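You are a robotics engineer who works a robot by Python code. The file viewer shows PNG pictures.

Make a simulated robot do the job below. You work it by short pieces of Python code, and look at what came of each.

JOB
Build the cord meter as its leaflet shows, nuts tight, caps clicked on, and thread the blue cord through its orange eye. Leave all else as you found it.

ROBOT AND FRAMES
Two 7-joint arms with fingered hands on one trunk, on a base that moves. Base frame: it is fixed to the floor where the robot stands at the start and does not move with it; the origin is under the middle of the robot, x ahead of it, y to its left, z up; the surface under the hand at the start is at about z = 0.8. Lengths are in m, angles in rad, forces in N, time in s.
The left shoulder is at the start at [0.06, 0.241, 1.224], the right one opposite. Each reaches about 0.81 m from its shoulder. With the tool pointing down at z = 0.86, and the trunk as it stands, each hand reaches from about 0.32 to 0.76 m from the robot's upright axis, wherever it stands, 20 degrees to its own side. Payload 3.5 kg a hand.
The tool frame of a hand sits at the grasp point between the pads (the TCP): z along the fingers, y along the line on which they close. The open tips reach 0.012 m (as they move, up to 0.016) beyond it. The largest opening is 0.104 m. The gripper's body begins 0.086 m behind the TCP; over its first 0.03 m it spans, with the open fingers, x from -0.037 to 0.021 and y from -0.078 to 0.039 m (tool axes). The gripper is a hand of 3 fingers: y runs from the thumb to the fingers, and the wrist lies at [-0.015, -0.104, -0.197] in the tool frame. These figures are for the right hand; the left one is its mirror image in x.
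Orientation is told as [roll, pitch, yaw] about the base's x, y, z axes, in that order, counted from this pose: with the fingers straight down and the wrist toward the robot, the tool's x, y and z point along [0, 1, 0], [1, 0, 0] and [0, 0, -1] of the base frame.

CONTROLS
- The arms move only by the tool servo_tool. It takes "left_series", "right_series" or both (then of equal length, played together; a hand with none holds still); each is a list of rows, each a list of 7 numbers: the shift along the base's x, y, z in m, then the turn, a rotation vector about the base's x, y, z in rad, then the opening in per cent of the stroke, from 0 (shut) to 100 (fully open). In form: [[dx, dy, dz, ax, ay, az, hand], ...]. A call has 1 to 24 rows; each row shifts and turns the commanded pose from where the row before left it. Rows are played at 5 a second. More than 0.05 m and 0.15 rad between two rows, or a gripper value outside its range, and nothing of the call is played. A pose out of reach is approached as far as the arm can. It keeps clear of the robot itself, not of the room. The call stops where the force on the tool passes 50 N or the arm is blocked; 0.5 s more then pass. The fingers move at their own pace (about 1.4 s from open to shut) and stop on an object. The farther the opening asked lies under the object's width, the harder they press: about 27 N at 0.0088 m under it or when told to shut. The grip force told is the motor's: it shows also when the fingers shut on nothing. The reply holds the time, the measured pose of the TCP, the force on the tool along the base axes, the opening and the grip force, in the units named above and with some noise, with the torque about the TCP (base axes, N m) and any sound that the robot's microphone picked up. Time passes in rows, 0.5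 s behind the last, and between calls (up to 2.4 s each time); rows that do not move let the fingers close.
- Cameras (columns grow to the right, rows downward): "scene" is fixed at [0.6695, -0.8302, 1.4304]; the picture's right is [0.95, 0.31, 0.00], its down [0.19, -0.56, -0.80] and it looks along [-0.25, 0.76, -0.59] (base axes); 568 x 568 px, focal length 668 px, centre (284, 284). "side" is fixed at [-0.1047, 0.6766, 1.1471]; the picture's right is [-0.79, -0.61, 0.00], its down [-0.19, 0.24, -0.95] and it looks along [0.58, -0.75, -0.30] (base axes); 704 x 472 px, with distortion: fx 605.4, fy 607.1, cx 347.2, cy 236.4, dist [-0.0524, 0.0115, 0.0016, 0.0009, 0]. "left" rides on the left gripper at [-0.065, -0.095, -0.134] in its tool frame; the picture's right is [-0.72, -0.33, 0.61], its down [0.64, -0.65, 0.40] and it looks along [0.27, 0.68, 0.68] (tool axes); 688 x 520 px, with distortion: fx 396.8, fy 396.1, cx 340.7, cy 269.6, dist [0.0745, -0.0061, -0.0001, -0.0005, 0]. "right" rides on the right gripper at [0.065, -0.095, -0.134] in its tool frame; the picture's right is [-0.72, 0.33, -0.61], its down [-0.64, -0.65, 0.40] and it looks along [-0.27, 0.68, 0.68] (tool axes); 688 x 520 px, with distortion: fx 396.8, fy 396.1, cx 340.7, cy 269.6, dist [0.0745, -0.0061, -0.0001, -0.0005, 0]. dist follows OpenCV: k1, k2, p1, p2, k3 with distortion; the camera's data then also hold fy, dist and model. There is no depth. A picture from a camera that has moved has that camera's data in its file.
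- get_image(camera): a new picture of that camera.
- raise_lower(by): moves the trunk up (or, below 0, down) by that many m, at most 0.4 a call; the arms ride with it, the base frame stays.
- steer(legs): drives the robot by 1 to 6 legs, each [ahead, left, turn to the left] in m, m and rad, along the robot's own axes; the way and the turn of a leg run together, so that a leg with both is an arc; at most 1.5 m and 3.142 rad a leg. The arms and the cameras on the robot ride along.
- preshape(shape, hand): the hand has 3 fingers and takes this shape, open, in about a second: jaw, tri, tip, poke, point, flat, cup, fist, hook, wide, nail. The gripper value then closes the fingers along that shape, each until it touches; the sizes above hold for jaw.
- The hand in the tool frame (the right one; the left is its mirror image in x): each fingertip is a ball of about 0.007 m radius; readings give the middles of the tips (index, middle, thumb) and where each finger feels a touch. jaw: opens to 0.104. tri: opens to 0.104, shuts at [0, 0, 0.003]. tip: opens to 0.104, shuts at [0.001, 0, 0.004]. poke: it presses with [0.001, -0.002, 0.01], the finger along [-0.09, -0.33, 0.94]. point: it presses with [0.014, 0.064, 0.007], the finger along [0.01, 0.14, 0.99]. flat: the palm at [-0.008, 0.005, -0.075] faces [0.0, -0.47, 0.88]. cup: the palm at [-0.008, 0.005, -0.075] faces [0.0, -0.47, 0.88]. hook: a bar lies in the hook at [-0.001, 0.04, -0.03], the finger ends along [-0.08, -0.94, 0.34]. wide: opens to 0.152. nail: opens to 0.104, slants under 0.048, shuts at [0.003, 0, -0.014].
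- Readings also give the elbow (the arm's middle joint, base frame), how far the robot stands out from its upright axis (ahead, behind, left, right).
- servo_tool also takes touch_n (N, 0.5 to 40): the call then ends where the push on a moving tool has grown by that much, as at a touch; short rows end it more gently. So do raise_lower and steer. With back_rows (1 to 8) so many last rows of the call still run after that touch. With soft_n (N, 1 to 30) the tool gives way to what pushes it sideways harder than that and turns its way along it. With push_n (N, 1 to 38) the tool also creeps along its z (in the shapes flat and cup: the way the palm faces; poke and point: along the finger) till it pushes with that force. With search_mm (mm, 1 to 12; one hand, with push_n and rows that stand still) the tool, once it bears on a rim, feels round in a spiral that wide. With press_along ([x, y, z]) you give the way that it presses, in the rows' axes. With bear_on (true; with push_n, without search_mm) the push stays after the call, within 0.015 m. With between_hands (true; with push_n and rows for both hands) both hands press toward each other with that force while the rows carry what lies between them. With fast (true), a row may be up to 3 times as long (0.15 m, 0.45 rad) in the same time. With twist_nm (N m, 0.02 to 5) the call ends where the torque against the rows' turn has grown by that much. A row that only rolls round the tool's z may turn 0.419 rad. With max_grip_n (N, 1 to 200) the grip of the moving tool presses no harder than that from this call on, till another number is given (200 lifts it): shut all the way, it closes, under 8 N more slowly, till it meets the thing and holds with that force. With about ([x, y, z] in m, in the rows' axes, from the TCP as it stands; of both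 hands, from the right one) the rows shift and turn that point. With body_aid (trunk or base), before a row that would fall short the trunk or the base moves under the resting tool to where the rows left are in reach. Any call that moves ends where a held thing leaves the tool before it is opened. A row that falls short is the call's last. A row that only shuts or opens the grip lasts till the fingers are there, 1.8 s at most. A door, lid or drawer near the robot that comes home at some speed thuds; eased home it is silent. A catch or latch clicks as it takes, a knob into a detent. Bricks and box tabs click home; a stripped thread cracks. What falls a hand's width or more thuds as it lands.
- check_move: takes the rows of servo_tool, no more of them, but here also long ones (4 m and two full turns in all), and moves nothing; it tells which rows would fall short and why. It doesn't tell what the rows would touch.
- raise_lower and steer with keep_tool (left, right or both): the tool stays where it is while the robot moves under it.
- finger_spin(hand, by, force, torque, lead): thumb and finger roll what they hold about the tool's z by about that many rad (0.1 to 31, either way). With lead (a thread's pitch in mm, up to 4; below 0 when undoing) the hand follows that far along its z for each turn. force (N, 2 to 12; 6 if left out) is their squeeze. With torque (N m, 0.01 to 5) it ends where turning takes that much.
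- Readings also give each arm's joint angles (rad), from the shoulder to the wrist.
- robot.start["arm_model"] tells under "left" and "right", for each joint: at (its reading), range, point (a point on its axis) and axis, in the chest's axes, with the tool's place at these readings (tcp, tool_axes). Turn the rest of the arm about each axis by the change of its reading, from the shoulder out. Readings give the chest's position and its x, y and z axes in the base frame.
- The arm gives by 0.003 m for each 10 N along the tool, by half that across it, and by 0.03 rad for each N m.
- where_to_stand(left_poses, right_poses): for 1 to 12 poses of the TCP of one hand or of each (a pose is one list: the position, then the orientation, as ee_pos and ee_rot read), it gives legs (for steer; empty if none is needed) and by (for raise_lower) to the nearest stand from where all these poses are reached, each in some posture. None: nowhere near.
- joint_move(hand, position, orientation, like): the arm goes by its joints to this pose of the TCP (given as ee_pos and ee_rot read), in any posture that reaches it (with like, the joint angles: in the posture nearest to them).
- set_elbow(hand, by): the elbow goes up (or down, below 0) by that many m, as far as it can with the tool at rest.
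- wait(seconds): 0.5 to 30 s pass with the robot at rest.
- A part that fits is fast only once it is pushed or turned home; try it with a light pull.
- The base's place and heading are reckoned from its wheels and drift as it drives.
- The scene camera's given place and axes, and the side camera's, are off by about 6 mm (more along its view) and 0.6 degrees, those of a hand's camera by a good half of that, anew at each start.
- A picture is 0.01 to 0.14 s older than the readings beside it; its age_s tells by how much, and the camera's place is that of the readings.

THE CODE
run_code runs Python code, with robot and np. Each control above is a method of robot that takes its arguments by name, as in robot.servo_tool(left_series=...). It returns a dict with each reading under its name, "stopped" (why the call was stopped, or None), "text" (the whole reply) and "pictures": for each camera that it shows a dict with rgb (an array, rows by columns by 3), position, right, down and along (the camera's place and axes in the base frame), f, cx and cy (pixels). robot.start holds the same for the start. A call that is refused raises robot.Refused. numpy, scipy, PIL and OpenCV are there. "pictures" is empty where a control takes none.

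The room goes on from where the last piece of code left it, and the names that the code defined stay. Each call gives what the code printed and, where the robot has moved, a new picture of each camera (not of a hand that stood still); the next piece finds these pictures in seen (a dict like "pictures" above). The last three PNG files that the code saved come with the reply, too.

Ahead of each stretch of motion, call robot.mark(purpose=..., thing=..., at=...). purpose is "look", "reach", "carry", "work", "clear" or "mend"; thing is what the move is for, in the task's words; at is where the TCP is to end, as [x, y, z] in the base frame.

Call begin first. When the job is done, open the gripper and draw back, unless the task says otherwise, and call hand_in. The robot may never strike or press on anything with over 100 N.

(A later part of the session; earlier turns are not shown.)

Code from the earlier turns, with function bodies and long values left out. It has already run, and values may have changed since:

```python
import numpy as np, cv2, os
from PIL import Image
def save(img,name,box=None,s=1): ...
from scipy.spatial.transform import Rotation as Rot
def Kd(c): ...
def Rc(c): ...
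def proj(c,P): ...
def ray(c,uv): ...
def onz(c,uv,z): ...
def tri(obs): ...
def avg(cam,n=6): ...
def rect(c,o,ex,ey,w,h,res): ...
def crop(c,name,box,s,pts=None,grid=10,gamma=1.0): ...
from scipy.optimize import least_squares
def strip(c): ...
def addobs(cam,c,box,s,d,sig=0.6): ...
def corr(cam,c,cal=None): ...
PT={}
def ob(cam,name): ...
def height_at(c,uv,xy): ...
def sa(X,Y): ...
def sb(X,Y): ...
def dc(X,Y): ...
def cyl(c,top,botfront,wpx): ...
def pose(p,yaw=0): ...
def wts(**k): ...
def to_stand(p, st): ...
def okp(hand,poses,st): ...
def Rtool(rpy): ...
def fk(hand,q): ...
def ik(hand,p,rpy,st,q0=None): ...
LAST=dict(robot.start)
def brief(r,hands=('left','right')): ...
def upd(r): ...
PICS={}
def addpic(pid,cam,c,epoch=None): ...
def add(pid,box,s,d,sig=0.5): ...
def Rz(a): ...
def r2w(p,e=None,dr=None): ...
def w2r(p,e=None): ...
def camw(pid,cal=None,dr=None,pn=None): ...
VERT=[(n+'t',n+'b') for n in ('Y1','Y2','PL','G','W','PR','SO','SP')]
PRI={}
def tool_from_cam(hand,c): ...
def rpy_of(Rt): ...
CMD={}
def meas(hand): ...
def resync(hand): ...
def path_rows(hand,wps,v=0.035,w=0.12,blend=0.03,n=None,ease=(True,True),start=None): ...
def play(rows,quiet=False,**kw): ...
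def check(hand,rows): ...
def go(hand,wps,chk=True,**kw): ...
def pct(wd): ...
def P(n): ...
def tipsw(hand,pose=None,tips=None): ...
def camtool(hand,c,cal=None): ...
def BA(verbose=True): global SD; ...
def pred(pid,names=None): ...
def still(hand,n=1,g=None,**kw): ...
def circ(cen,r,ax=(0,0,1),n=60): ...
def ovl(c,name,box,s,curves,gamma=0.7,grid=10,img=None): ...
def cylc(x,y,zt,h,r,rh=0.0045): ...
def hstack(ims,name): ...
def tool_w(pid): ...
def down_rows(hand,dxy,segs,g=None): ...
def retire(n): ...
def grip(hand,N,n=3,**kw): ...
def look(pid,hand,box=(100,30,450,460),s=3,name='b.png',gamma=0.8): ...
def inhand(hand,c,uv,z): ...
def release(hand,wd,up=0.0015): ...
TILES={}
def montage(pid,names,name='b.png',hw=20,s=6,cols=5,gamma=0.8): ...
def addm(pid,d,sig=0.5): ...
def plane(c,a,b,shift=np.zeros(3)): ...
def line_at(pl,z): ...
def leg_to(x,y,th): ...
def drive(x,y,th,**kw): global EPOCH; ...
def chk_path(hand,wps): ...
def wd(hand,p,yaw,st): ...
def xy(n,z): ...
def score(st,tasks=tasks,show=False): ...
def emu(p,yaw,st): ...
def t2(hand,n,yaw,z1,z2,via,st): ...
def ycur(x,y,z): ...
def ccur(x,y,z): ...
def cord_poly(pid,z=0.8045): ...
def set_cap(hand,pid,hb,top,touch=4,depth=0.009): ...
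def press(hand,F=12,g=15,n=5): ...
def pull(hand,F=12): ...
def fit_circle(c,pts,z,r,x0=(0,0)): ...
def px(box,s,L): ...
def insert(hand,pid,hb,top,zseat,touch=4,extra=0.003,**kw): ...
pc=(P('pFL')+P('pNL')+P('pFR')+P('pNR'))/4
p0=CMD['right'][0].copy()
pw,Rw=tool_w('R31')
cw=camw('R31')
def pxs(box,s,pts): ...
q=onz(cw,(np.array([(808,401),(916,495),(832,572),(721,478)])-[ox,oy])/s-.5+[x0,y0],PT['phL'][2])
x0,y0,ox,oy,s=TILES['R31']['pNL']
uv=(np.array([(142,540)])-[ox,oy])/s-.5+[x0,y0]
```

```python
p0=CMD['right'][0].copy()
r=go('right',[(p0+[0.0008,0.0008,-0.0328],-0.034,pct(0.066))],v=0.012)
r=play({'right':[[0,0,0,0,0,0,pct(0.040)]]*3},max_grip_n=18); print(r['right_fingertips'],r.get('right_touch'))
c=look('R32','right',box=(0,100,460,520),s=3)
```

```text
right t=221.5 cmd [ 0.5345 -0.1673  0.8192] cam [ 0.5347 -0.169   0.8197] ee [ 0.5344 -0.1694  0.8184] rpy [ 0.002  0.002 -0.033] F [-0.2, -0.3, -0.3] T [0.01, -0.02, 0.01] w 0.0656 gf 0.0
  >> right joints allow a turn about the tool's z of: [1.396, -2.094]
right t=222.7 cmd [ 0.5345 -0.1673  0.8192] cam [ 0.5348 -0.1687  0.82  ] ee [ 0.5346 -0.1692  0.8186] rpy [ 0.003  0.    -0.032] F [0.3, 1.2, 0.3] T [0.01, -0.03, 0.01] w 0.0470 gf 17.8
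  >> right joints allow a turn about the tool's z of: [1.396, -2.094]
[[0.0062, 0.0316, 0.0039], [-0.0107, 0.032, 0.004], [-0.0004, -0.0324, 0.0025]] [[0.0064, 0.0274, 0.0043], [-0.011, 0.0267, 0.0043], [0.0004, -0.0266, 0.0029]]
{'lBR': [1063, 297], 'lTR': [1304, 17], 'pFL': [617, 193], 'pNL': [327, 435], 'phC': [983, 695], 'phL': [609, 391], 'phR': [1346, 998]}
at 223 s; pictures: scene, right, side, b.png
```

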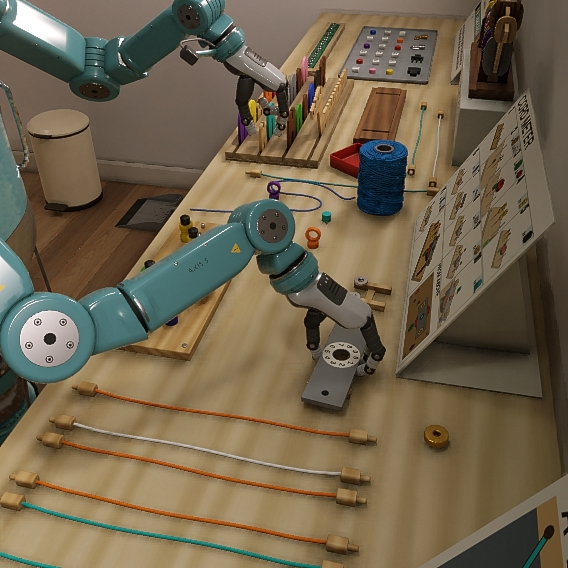

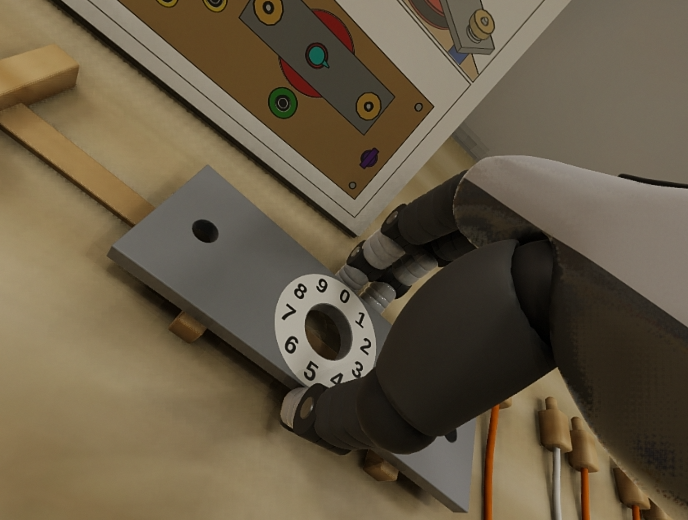

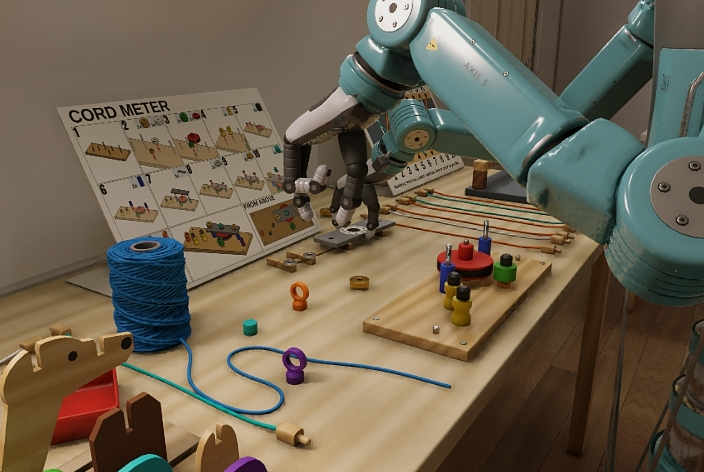

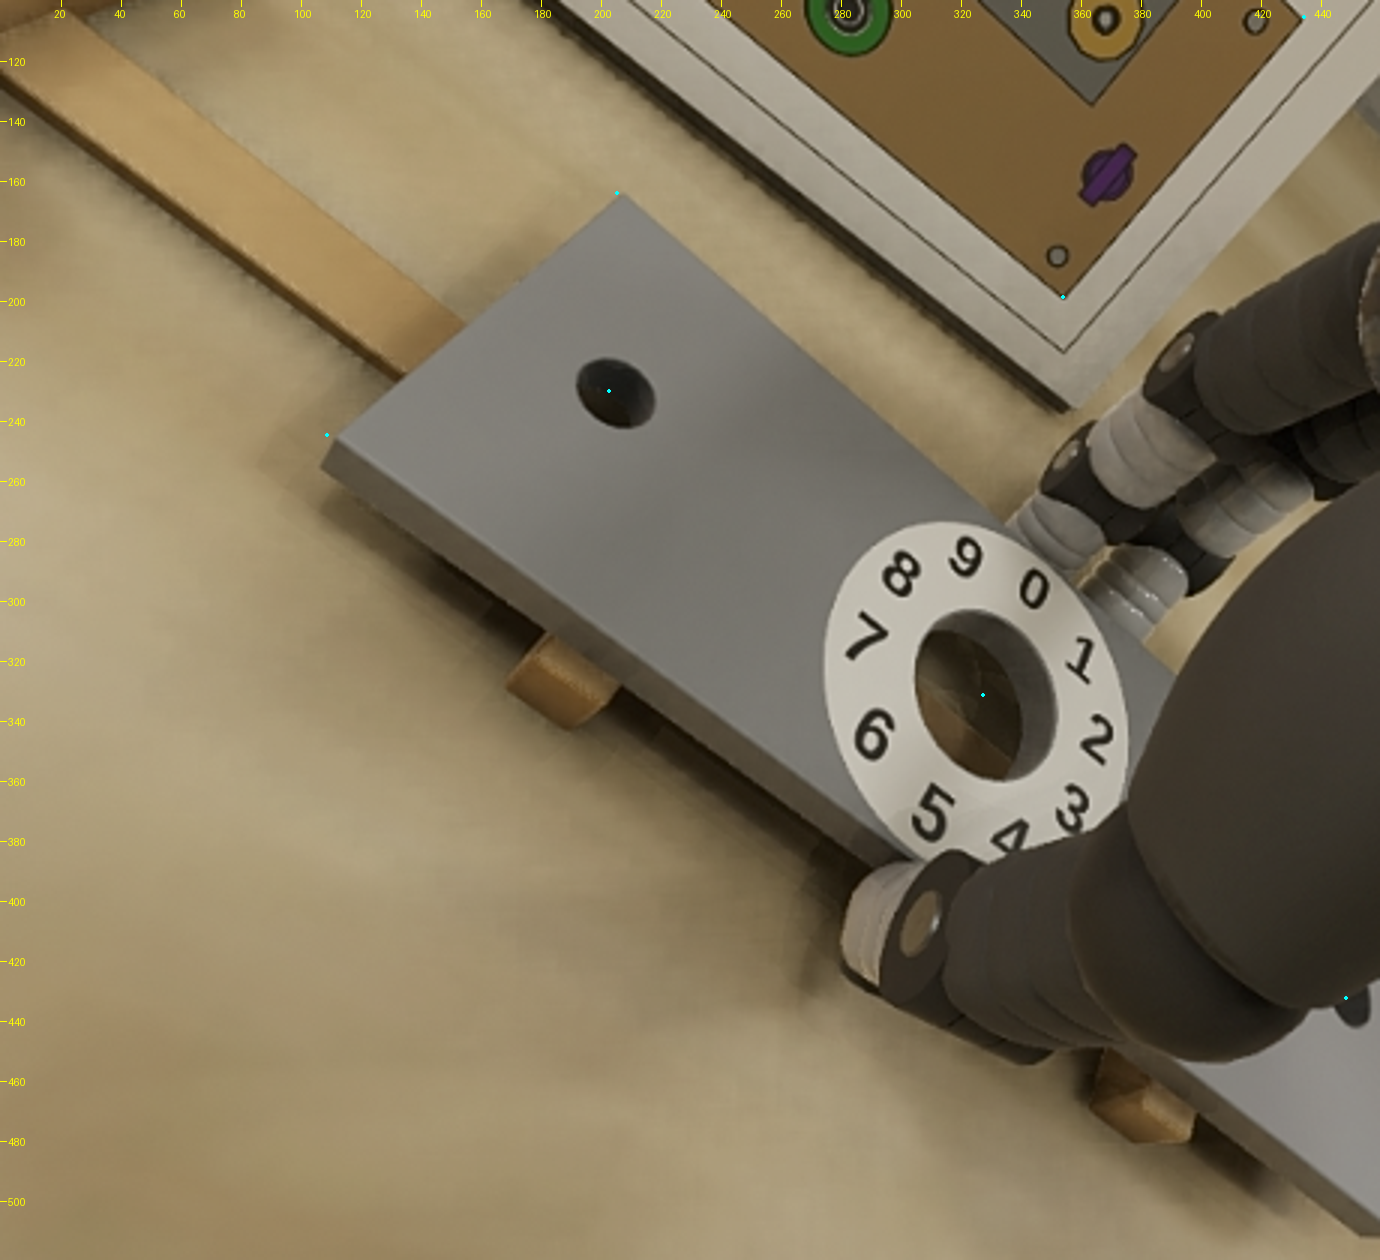

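```python
PLN=['phL','phC','phR','pFL','pNL','pFR','pNR']
o=(PT['phL']+PT['phR'])/2; ex=PT['phL']-PT['phR']; ex[2]=0; ex/=np.linalg.norm(ex); ez=np.array([0,0,-1.]); ey=np.cross(ez,ex); Rp=np.c_[ex,ey,ez]
PM={k:np.r_[((PT[k]-o)@Rp)[:2],0] for k in PLN}; print(PM)
for k in PLN: retire(k)
mid=(P('PLt')+P('PRt'))/2; print(mid)
robot.mark(purpose='carry',thing='grey plate',at=[float(mid[0]),float(mid[1]),0.864])
p0=CMD['right'][0].copy()
r=go('right',[(p0+[0,0,0.025],None,None)],v=0.008,ease=(True,False)); print(r['right_fingertips'],r.get('right_touch'))
if r.get('right_touch') and r['right_width']>0.044:
    r=go('right',[(p0+[-0.01,0.003,0.06],None,None),([0.37,-0.12,0.922],0.05,None),([mid[0],mid[1]+0.002,0.915],0.082,None),([mid[0],mid[1]+0.002,0.902],0.082,None)],v=0.028,ease=(False,True))
    print(r['right_fingertips'],r.get('right_touch'))
c=look('R33','right',box=(0,0,688,520),s=2)
```

```text
{'phL': array([ 0.0699, -0.    ,  0.    ]), 'phC': array([ 0.0069, -0.0001,  0.    ]), 'phR': array([-0.0699, -0.    ,  0.    ]), 'pFL': array([0.0866, 0.0266, 0.    ]), 'pNL': array([ 0.0863, -0.0268,  0.    ]), 'pFR': array([-0.0868,  0.0269,  0.    ]), 'pNR': array([-0.0868, -0.0266,  0.    ])}
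[ 0.2711 -0.0939  0.8853]
right t=224.1 cmd [ 0.5345 -0.1673  0.8442] cam [ 0.536  -0.1687  0.8444] ee [ 0.5359 -0.1687  0.8436] rpy [ 0.003  0.001 -0.033] F [0.4, 0.1, -1.2] T [0.0, 0.0, -0.03] w 0.0469 gf 17.9
  >> right joints allow a turn about the tool's z of: [1.396, -2.269]
[[0.006, 0.0322, 0.0034], [-0.0107, 0.032, 0.004], [-0.0004, -0.0324, 0.0025]] [[0.0062, 0.0269, 0.0041], [-0.0105, 0.0266, 0.0036], [0.0, -0.0274, 0.0024]]
right t=227.2 cmd [ 0.2711 -0.0919  0.902 ] cam [ 0.2726 -0.0922  0.9032] ee [ 0.2718 -0.0931  0.9022] rpy [ 0.003 -0.005  0.079] F [0.9, 0.2, -0.7] T [-0.01, 0.01, -0.01] w 0.0469 gf 17.7
  >> right joints allow a turn about the tool's z of: [0.0, -5.061]
[[0.006, 0.0322, 0.0034], [-0.0107, 0.032, 0.004], [0.0, -0.0306, 0.0031]] [[0.0064, 0.0266, 0.0031], [-0.0105, 0.0274, 0.0042], [0.0008, -0.0265, 0.0037]]
{'lBL': [701, 178], 'lBR': [876, 366], 'lTL': [781, 84], 'lTR': [957, 287], 'nutR': [995, 448], 'wash1': [597, 192], 'wash2': [662, 268], 'Gb': [326, 998], 'Gt': [394, 990], 'PLb': [275, 624], 'PLt': [371, 512], 'PRb': [671, 906], 'PRt': [837, 879], 'Wb': [472, 763], 'Wt': [552, 722], 'Y2t': [8, 518], 'bFR': [831, 863], 'nutL': [457, 327], 'scFR': [802, 871], 'orange': [281, 4], 'hub': [579, 704]}
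at 227 s; pictures: scene, right, side, b.png
```

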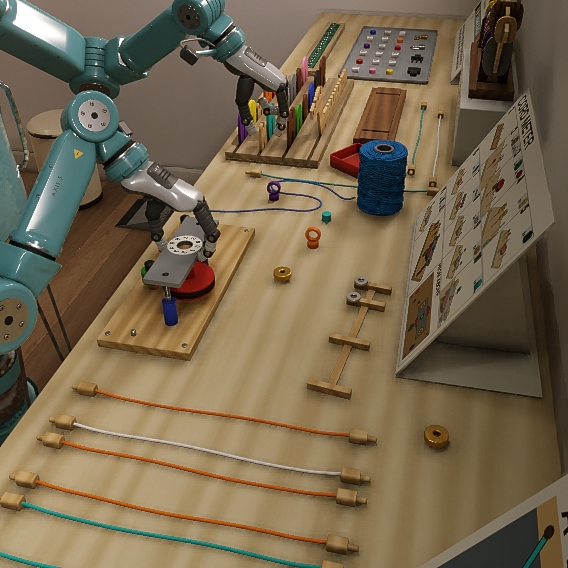

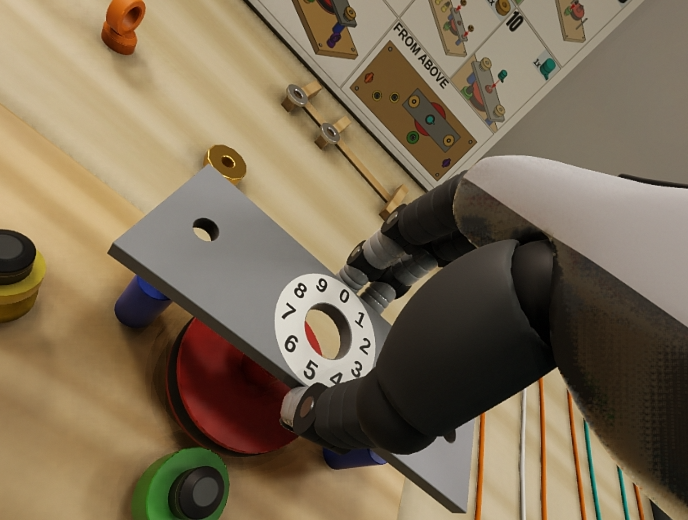

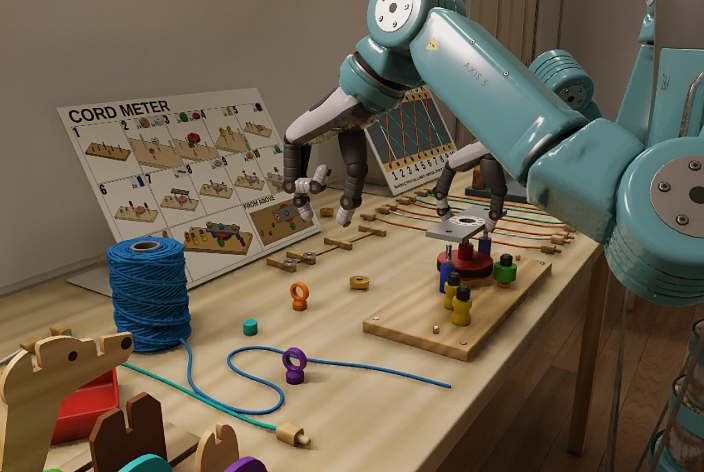

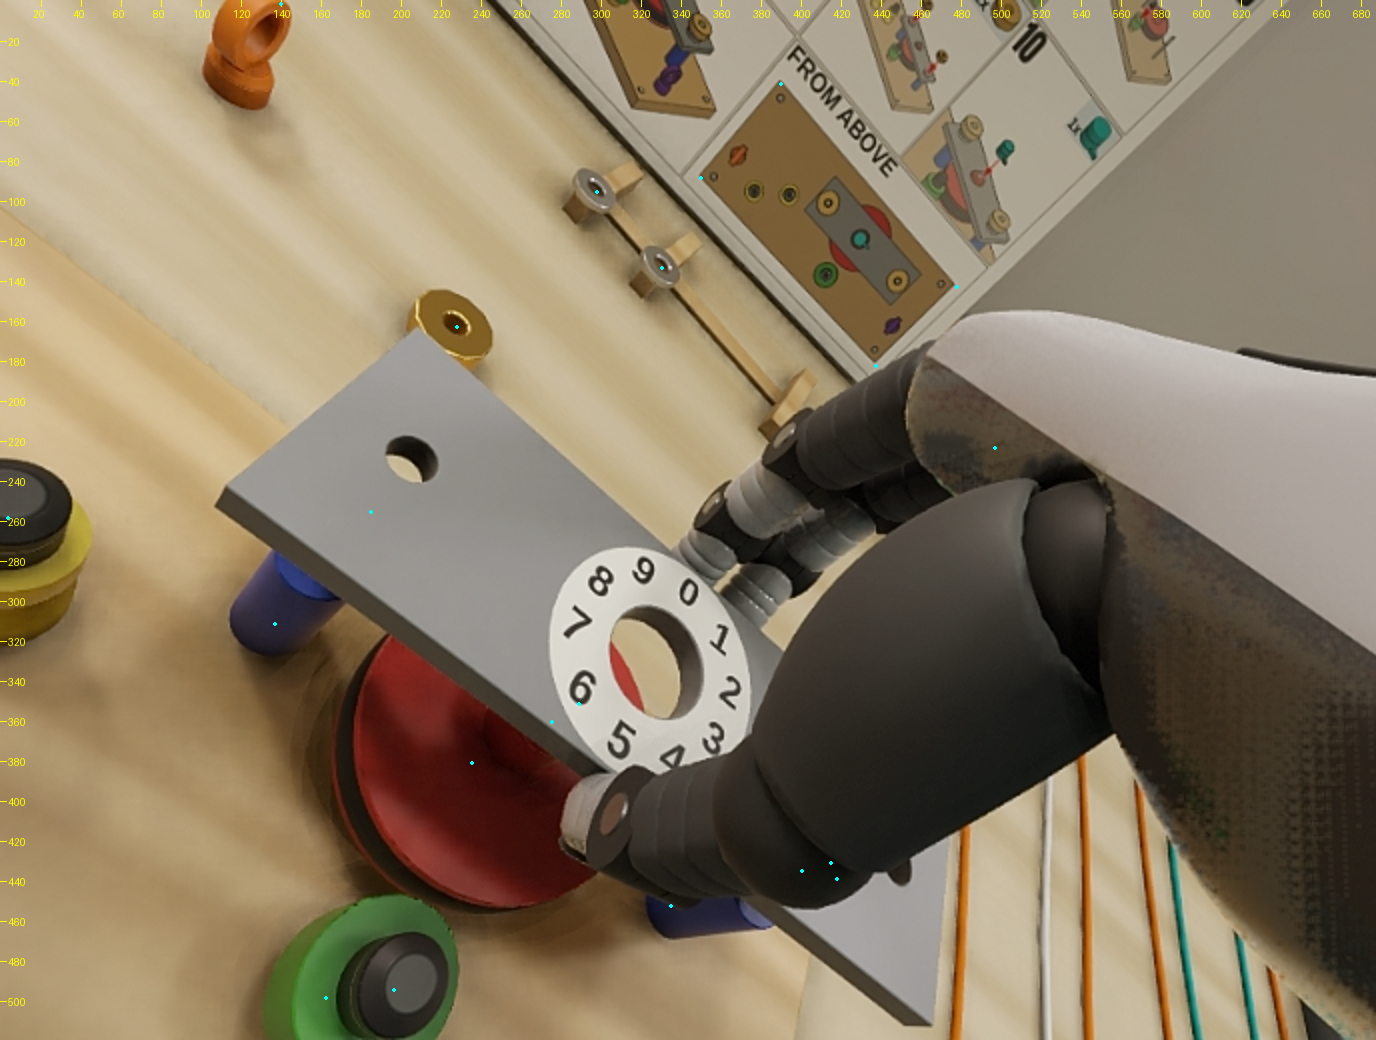

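```python
PT['Gc']=PT['Gt']+[0,0,0.008]; 
if ('Gt','Gc') not in VERT: VERT.append(('Gt','Gc'))
montage('R33',['lBL','lBR','lTL','lTR','wash1','wash2','nutL','Gc'],name='a.png',hw=20,s=7,cols=4)
# plate features in the hand
ct=camtool('right',PICS['R33']['c']); guess={k:v+[0,0,-0.001] for k,v in PM.items()}
tiles=[]
PB={}
for k in ['pFL','pNL','pNR','phL','phC']:
    uv=proj(ct,guess[k])[0]; hw=20 if k!='phC' else 35; s=7 if k!='phC' else 4
    b=(int(uv[0])-hw,int(uv[1])-hw,int(uv[0])+hw,int(uv[1])+hw); PB[k]=(b,s); tiles.append(crop(PICS['R33']['c'],None,b,s,[uv],grid=0,gamma=0.8))
im=Image.new('RGB',(280*5,280))
for i,t in enumerate(tiles): im.paste(t,(280*i,0))
im.save('b.png'); print(PB)
```

```text
{'pFL': ((186, 141, 226, 181), 7), 'pNL': ((89, 221, 129, 261), 7), 'pNR': ((444, 491, 484, 531), 7), 'phL': ((183, 207, 223, 247), 7), 'phC': ((291, 294, 361, 364), 4)}
at 227 s; pictures: a.png, b.png
```

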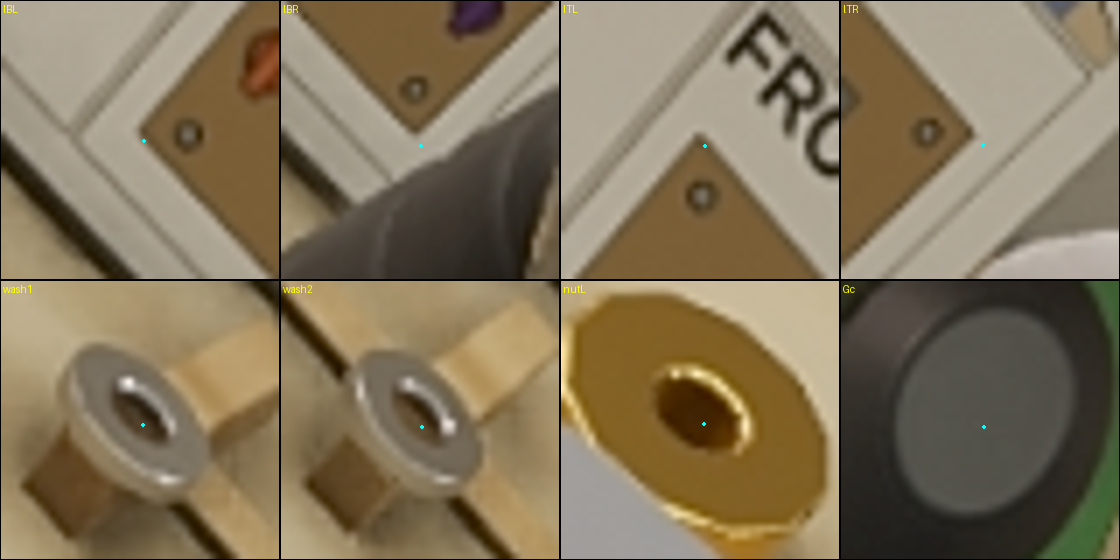

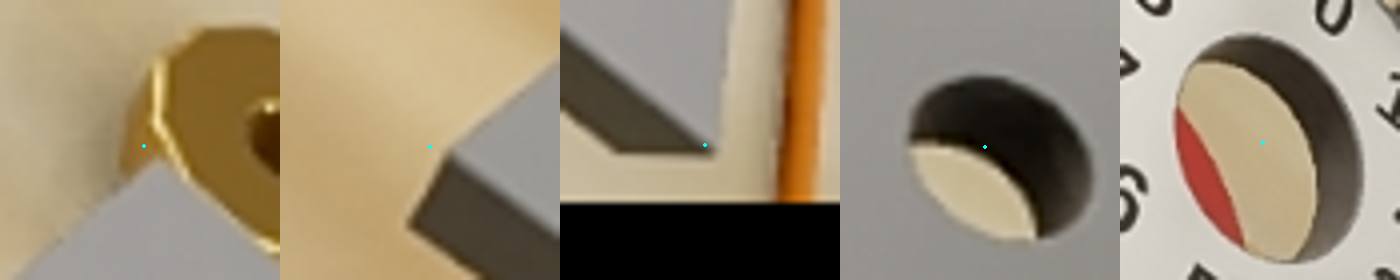

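```python
addm('R33',{'lBL':(138,131),'lBR':(415,134),'lTL':(700,132),'lTR':(975,134),'wash1':(141,413),'wash2':(420,414),'nutL':(700,410),'Gc':(986,412)})
PRI['Gc']=(PT['Gc'].copy(),np.array([0.01,0.01,0.0015]))
BA()
pobs={'pFL':(160,158),'pNL':(169,153),'pNR':(156,153),'phL':(162,158),'phC':(151.5,147)}
puv={k:pxs(PB[k][0],PB[k][1],[v])[0] for k,v in pobs.items()}
def fit_plate(c,puv):
    ct=camtool('right',c)
    def f(v):
        Rm=Rot.from_rotvec(v[3:]).as_matrix()
        return np.r_[np.concatenate([(proj(ct,Rm@PM[k]+v[:3])[0]-u)/0.4 for k,u in puv.items()]),(v[2]+0.0005)/0.001,v[3]/0.015,v[4]/0.01]
    s=least_squares(f,np.zeros(6)); print('plate in hand',s.x,'res',np.round(s.fun,1)); return s.x
pv=fit_plate(PICS['R33']['c'],puv); Rm=Rot.from_rotvec(pv[3:]).as_matrix()
pw,Rw=tool_w('R33'); print(pw,rpy_of(Rw),PT['Gc'])
W=lambda q: pw+Rw@(Rm@q+pv[:3])
for a,b in [('phL','PLt'),('phC','hub'),('phR','PRt')]: print(a,W(PM[a]),PT[b],PT[b]-W(PM[a]))
def plate_curves(W):
    cs=[PM['pFL'],PM['pNL'],PM['pNR'],PM['pFR']]; top=[]
    for i in range(4):
        for t in np.linspace(0,1,8,endpoint=False): top.append(W(cs[i]*(1-t)+cs[(i+1)%4]*t))
    holes=[W(PM[k]+0.005*np.array([np.cos(a),np.sin(a),0])) for k in('phL','phR') for a in np.linspace(0,6.28,10)]
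    return [np.array(top),np.array(holes)]
posts=np.array([PT[k]-[0,0,z] for k in('PLt','PRt') for z in np.linspace(0,0.06,9)])
cS=avg('scene',6); cD=avg('side',6)
a=ovl(corr('scene',cS),None,(135,235,225,335),7,plate_curves(W)+[posts]); b=ovl(corr('side',cD),None,(415,200,515,300),7,plate_curves(W)+[posts])
im=Image.new('RGB',(a.width+b.width,700)); im.paste(a,(0,0)); im.paste(b,(a.width,0)); im.save('a.png')
ovl(camw('R33'),'b.png',(90,230,400,490),4,[circ(PT[k]*[1,1,0]+[0,0,z],0.009) for k in('PLt','PRt') for z in(0.818,0.858)])
```

```text
left [-0.0014 -0.001   0.0017  0.0042 -0.0036  0.0006] +- [0.0004 0.0004 0.0008 0.0011 0.0012 0.0011]
right [-0.003   0.0037  0.005   0.0032 -0.0005  0.0039] +- [0.0004 0.0003 0.0007 0.001  0.001  0.0009]
drift [-0.0005 -0.0018 -0.0005] +- [0.0008 0.001  0.0011] rms 0.55 []
plate in hand [-0.0009  0.0001 -0.001   0.0052  0.0007  0.0015] res [-0.3 -0.6  0.9  0.8  0.3  0.3 -0.2 -0.8 -1.1  0.1 -0.5  0.3  0.1]
[ 0.2718 -0.0951  0.9027] [ 0.003  -0.0047  0.0773] [ 0.2092 -0.0934  0.8657]
phL [ 0.2667 -0.0263  0.9039] [ 0.265  -0.0261  0.885 ] [-0.0017  0.0002 -0.0189]
phC [ 0.2714 -0.0891  0.9037] [ 0.2713 -0.0886  0.8733] [-0.      0.0006 -0.0304]
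phR [ 0.2773 -0.1657  0.9034] [ 0.2765 -0.1655  0.8852] [-0.0008  0.0002 -0.0182]
at 227 s; pictures: a.png, b.png
```

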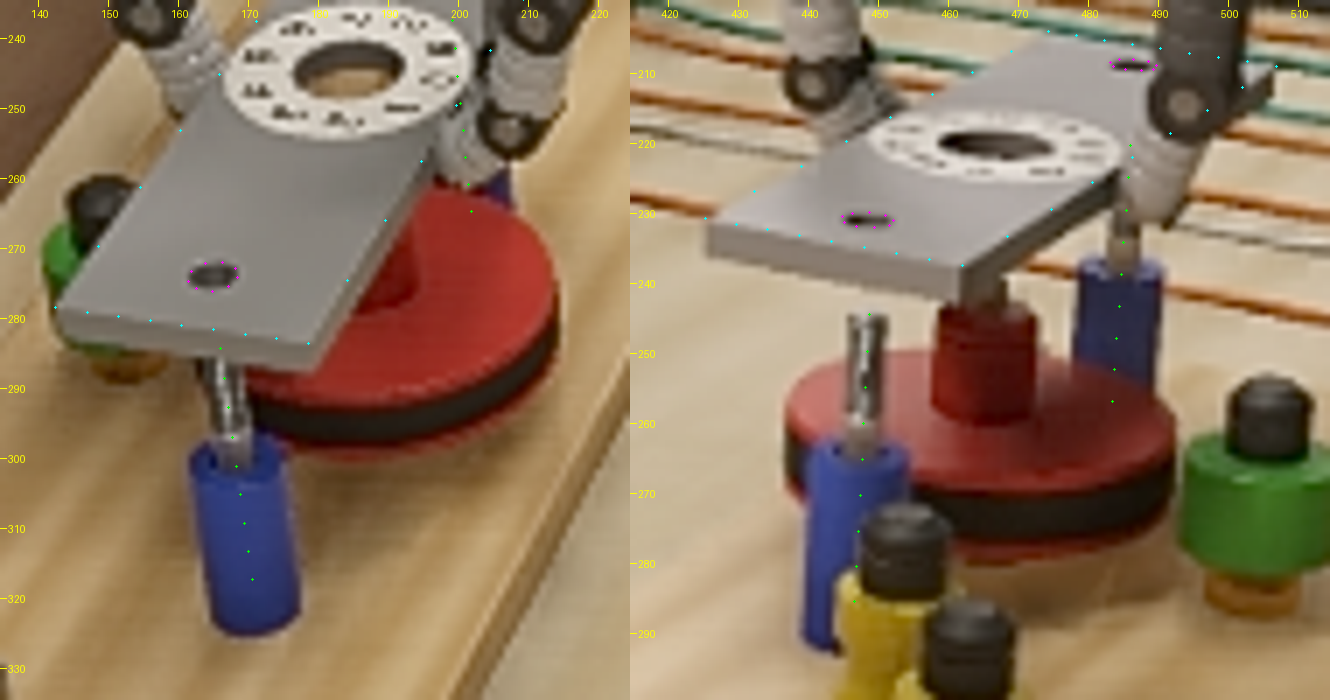

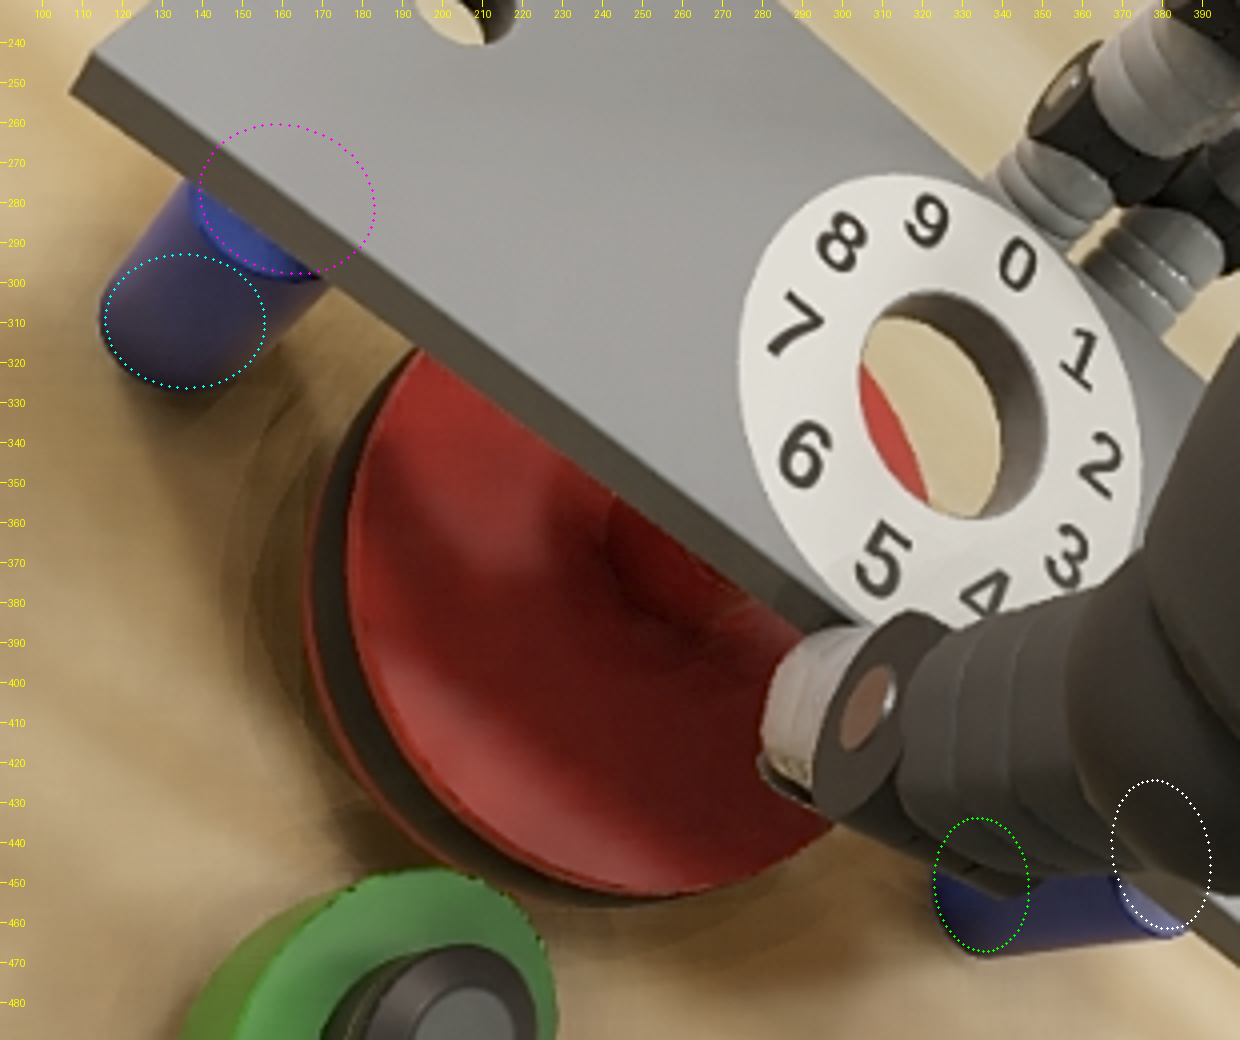

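```python
rows=down_rows('right',[-0.0011,0.0002],[(0.008,0.004),(0.010,0.002),(0.016,0.003),(0.009,0.0012)])
rows[0][5]=0.003; rows[1][5]=0.003
print(len(rows),check('right',rows))
z0=CMD['right'][0][2]
r=play({'right':rows},touch_n=4); print('down',z0-CMD['right'][0][2],r['right_fingertips'],r.get('right_touch'))
cS=avg('scene',4); cD=avg('side',4)
a=crop(cS,None,(135,245,225,345),7); b=crop(cD,None,(415,215,515,315),7)
im=Image.new('RGB',(a.width+b.width,700)); im.paste(a,(0,0)); im.paste(b,(a.width,0)); im.save('a.png')
```

```text
21 every row is in reach
right t=231.1 cmd [ 0.27   -0.0917  0.859 ] cam [ 0.27   -0.0915  0.8686] ee [ 0.2708 -0.0917  0.867 ] rpy [ 0.003 -0.004  0.086] F [0.2, -0.1, 0.5] T [0.02, -0.02, 0.0] w 0.0469 gf 17.8
STOPPED: stopped in row 17 (right hand): the force on the tool changed by as much as was asked; the commanded pose now lies on the row's line, as far along as the tool got
  >> right joints allow a turn about the tool's z of: [0.175, -5.061] | stopped in row 17 (right hand): the force on the tool changed by as much as was asked; the commanded pose now lies on the row's line, as far along as the tool got
down 0.033395635336583185 [[0.0055, 0.0305, 0.0042], [-0.0107, 0.032, 0.004], [0.0001, -0.0318, 0.0031]] [[0.0056, 0.0272, 0.004], [-0.011, 0.0269, 0.0039], [-0.0002, -0.0273, 0.0036]]
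at 231 s; pictures: scene, right, side, a.png
```

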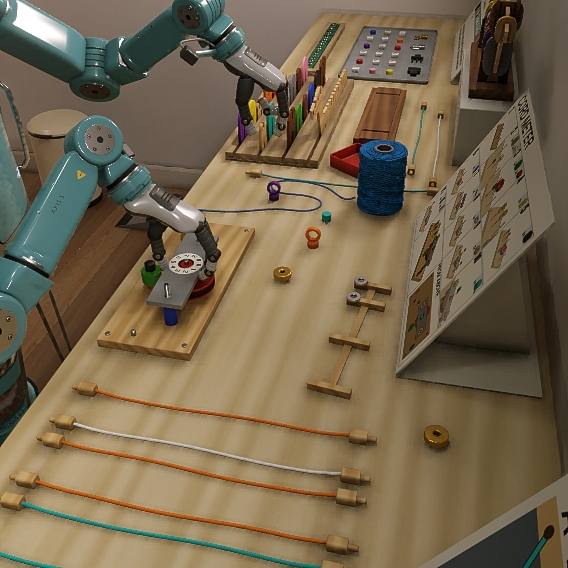

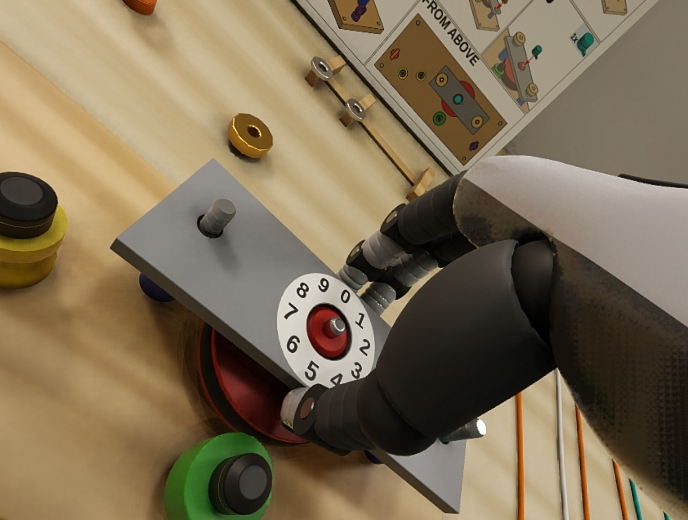

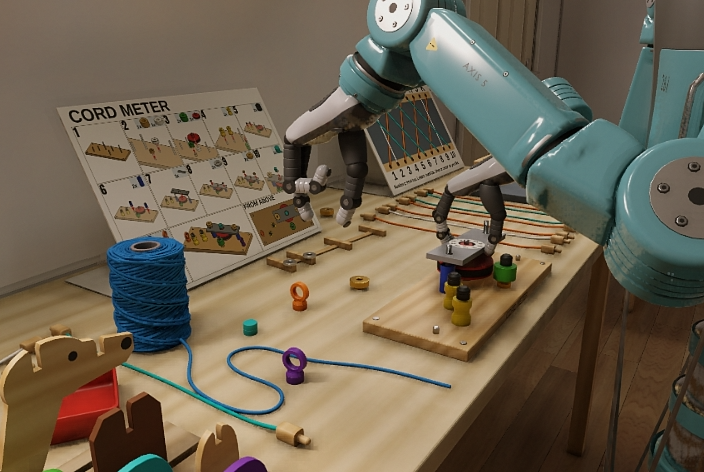

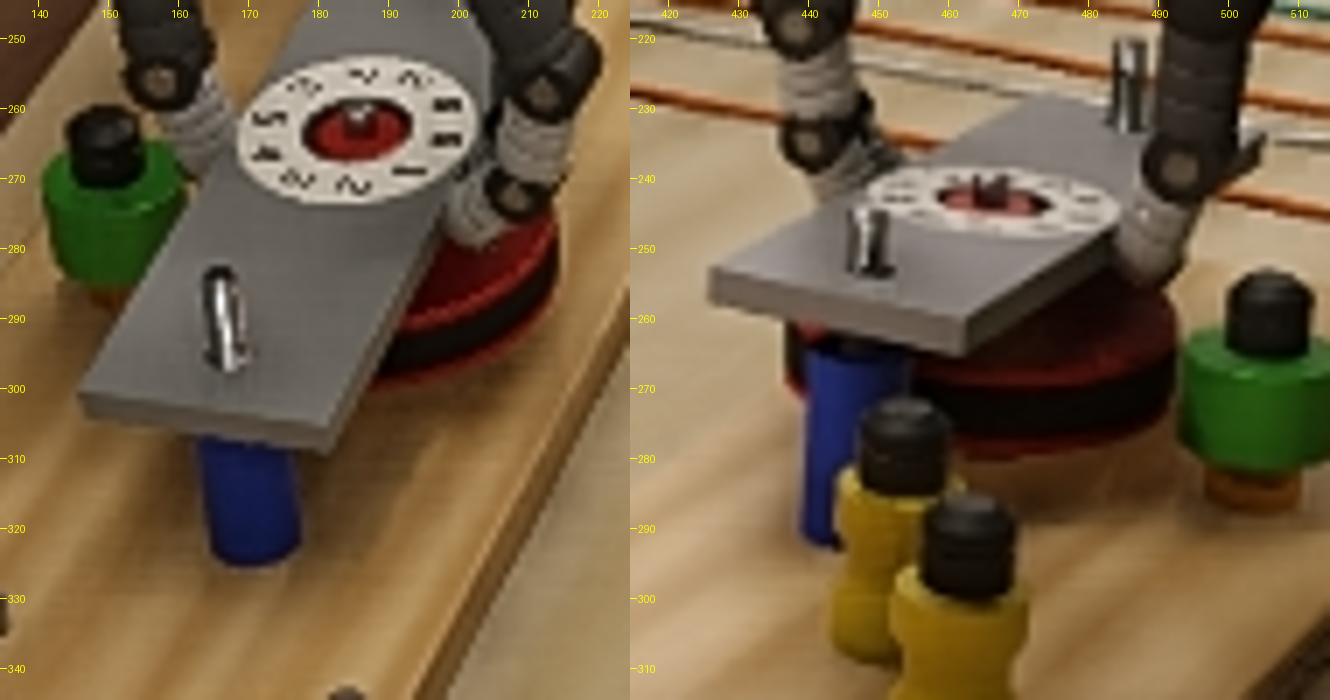

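```python
c=avg('right',4); addpic('R34','right',c)
montage('R34',['lBL','lBR','lTL','lTR','wash1','wash2','nutL','Gc','PLt','PRt','hub'],name='a.png',hw=20,s=7,cols=4)
ct=camtool('right',c); tiles=[];PB={}
for k in ['pFL','pNL','pNR','phL','phC']:
    uv=proj(ct,PM[k]+pv[:3])[0]; hw=20 if k!='phC' else 35; s=7 if k!='phC' else 4
    b=(int(uv[0])-hw,int(uv[1])-hw,int(uv[0])+hw,int(uv[1])+hw); PB[k]=(b,s); tiles.append(crop(c,None,b,s,[uv],grid=0,gamma=0.8))
im=Image.new('RGB',(280*5,280))
for i,t in enumerate(tiles): im.paste(t,(280*i,0))
im.save('b.png'); print(PB)
crop(c,'c.png',(185,185,255,255),12,gamma=0.7)
```

```text
{'pFL': ((188, 142, 228, 182), 7), 'pNL': ((92, 223, 132, 263), 7), 'pNR': ((445, 492, 485, 532), 7), 'phL': ((185, 208, 225, 248), 7), 'phC': ((292, 295, 362, 365), 4)}
at 231 s; pictures: a.png, b.png, c.png
```

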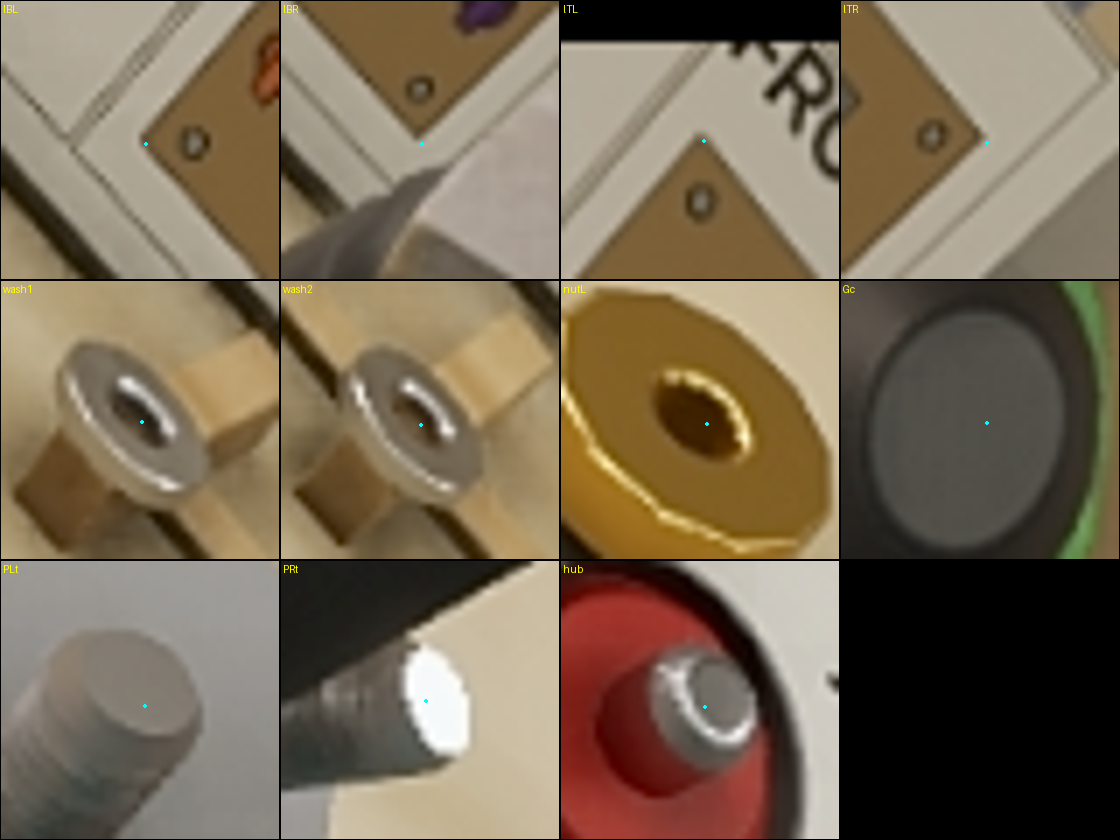

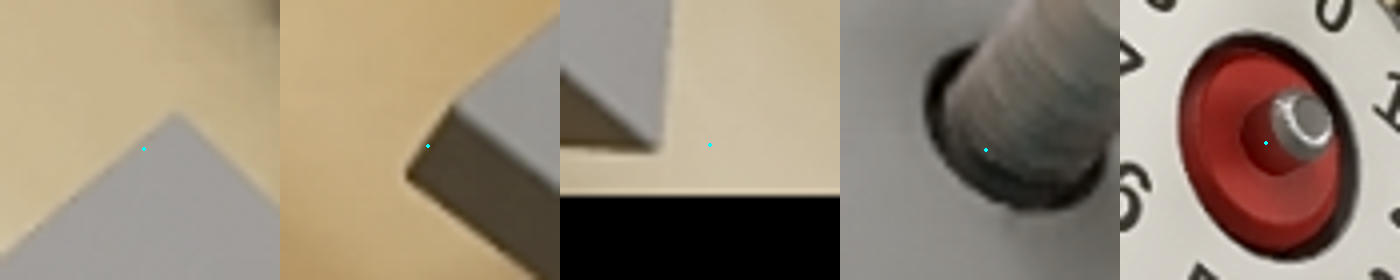

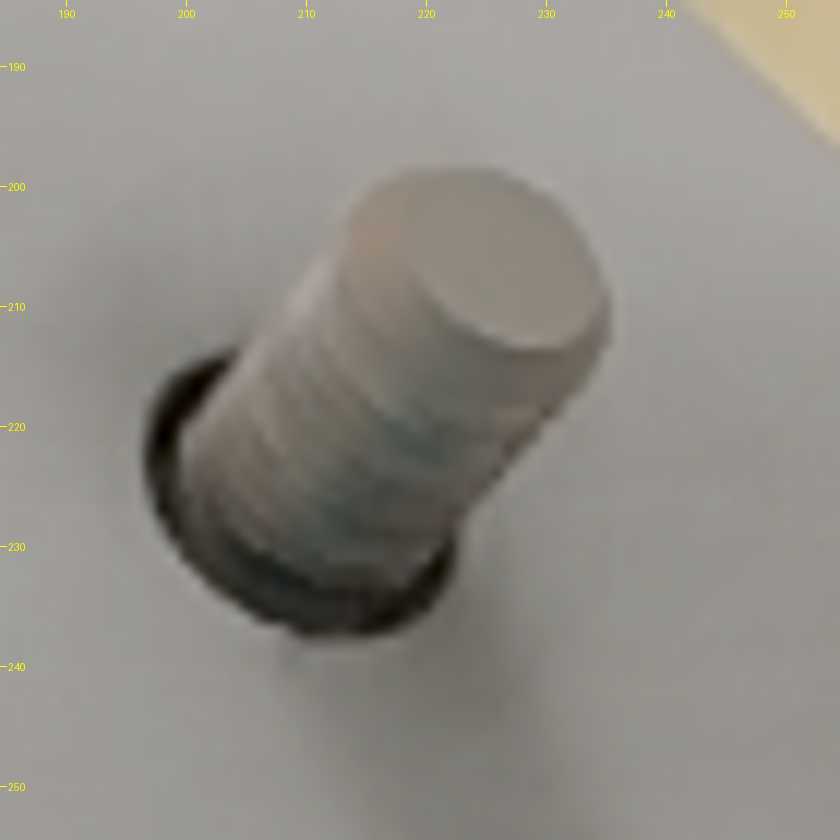

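```python
addm('R34',{'lBL':(143,140),'lBR':(419,138),'lTL':(700,131),'lTR':(985,139),'wash1':(139,413),'wash2':(418,414),'nutL':(700,413),'Gc':(968,429),'PLt':(142,683),'PRt':(438,701)})
addm('R34',{'hub':(720,688)},sig=1.0)
BA()
pobs={'pFL':(178,112),'pNL':(175,101),'pNR':(100,151),'phL':(174,127),'phC':(151,145)}
puv={k:pxs(PB[k][0],PB[k][1],[v])[0] for k,v in pobs.items()}
def fit_plate(c,puv,sr=(0.03,0.05)):
    ct=camtool('right',c)
    def f(v):
        Rm=Rot.from_rotvec(v[3:]).as_matrix()
        return np.r_[np.concatenate([(proj(ct,Rm@PM[k]+v[:3])[0]-u)/0.4 for k,u in puv.items()]),(v[2]+0.001)/0.001,v[3]/sr[0],v[4]/sr[1]]
    s=least_squares(f,np.zeros(6)); print('plate in hand',s.x,'res',np.round(s.fun,1)); return s.x
pv=fit_plate(PICS['R34']['c'],puv); Rm=Rot.from_rotvec(pv[3:]).as_matrix()
pw,Rw=tool_w('R34'); print(pw,rpy_of(Rw),PT['Gc'])
W=lambda q: pw+Rw@(Rm@q+pv[:3])
for a,b in [('phL','PLt'),('phC','hub'),('phR','PRt')]: print(a,W(PM[a]),W(PM[a]+[0,0,0.007]),PT[b],PT[b]-W(PM[a]+[0,0,0.007]))
cw=camw('R34')
ovl(cw,'c.png',(185,185,255,255),12,[circ(PT['PLt'],0.003),circ(PT['PLt']*[1,1,0]+[0,0,W(PM['phL'])[2]],0.004),circ(W(PM['phL']),0.005)])
a=ovl(corr('scene',cS),None,(135,245,225,345),7,plate_curves(W)); b=ovl(corr('side',cD),None,(415,215,515,315),7,plate_curves(W)+[circ(PT['PLt']*[1,1,0]+[0,0,0.858],0.0095)])
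im=Image.new('RGB',(a.width+b.width,700)); im.paste(a,(0,0)); im.paste(b,(a.width,0)); im.save('a.png')
```

```text
left [-0.0015 -0.0012  0.0015  0.0047 -0.0036  0.0005] +- [0.0004 0.0004 0.0007 0.0011 0.0012 0.0011]
right [-0.003   0.0038  0.0049  0.0029 -0.0005  0.0037] +- [0.0003 0.0003 0.0006 0.0009 0.001  0.0009]
drift [-0.0005 -0.0019 -0.0005] +- [0.0008 0.001  0.0011] rms 0.55 []
plate in hand [-0.0011 -0.0002 -0.0013  0.0072  0.0473  0.002 ] res [-0.6 -0.1  0.6  1.1  0.1  0.5  0.4 -1.3 -0.9 -0.3 -0.3  0.2  0.9]
[ 0.2702 -0.0943  0.8674] [ 0.0028 -0.0055  0.0849] [ 0.2091 -0.0935  0.8646]
phL [ 0.2643 -0.0259  0.8722] [ 0.2642 -0.0255  0.8652] [ 0.265  -0.0261  0.8853] [ 0.0008 -0.0006  0.0201]
phC [ 0.2694 -0.0885  0.869 ] [ 0.2693 -0.0882  0.862 ] [ 0.2712 -0.0886  0.8741] [ 0.0018 -0.0004  0.012 ]
phR [ 0.2758 -0.165   0.8652] [ 0.2758 -0.1646  0.8582] [ 0.2763 -0.1655  0.8855] [ 0.0005 -0.0009  0.0273]
at 231 s; pictures: c.png, a.png
```

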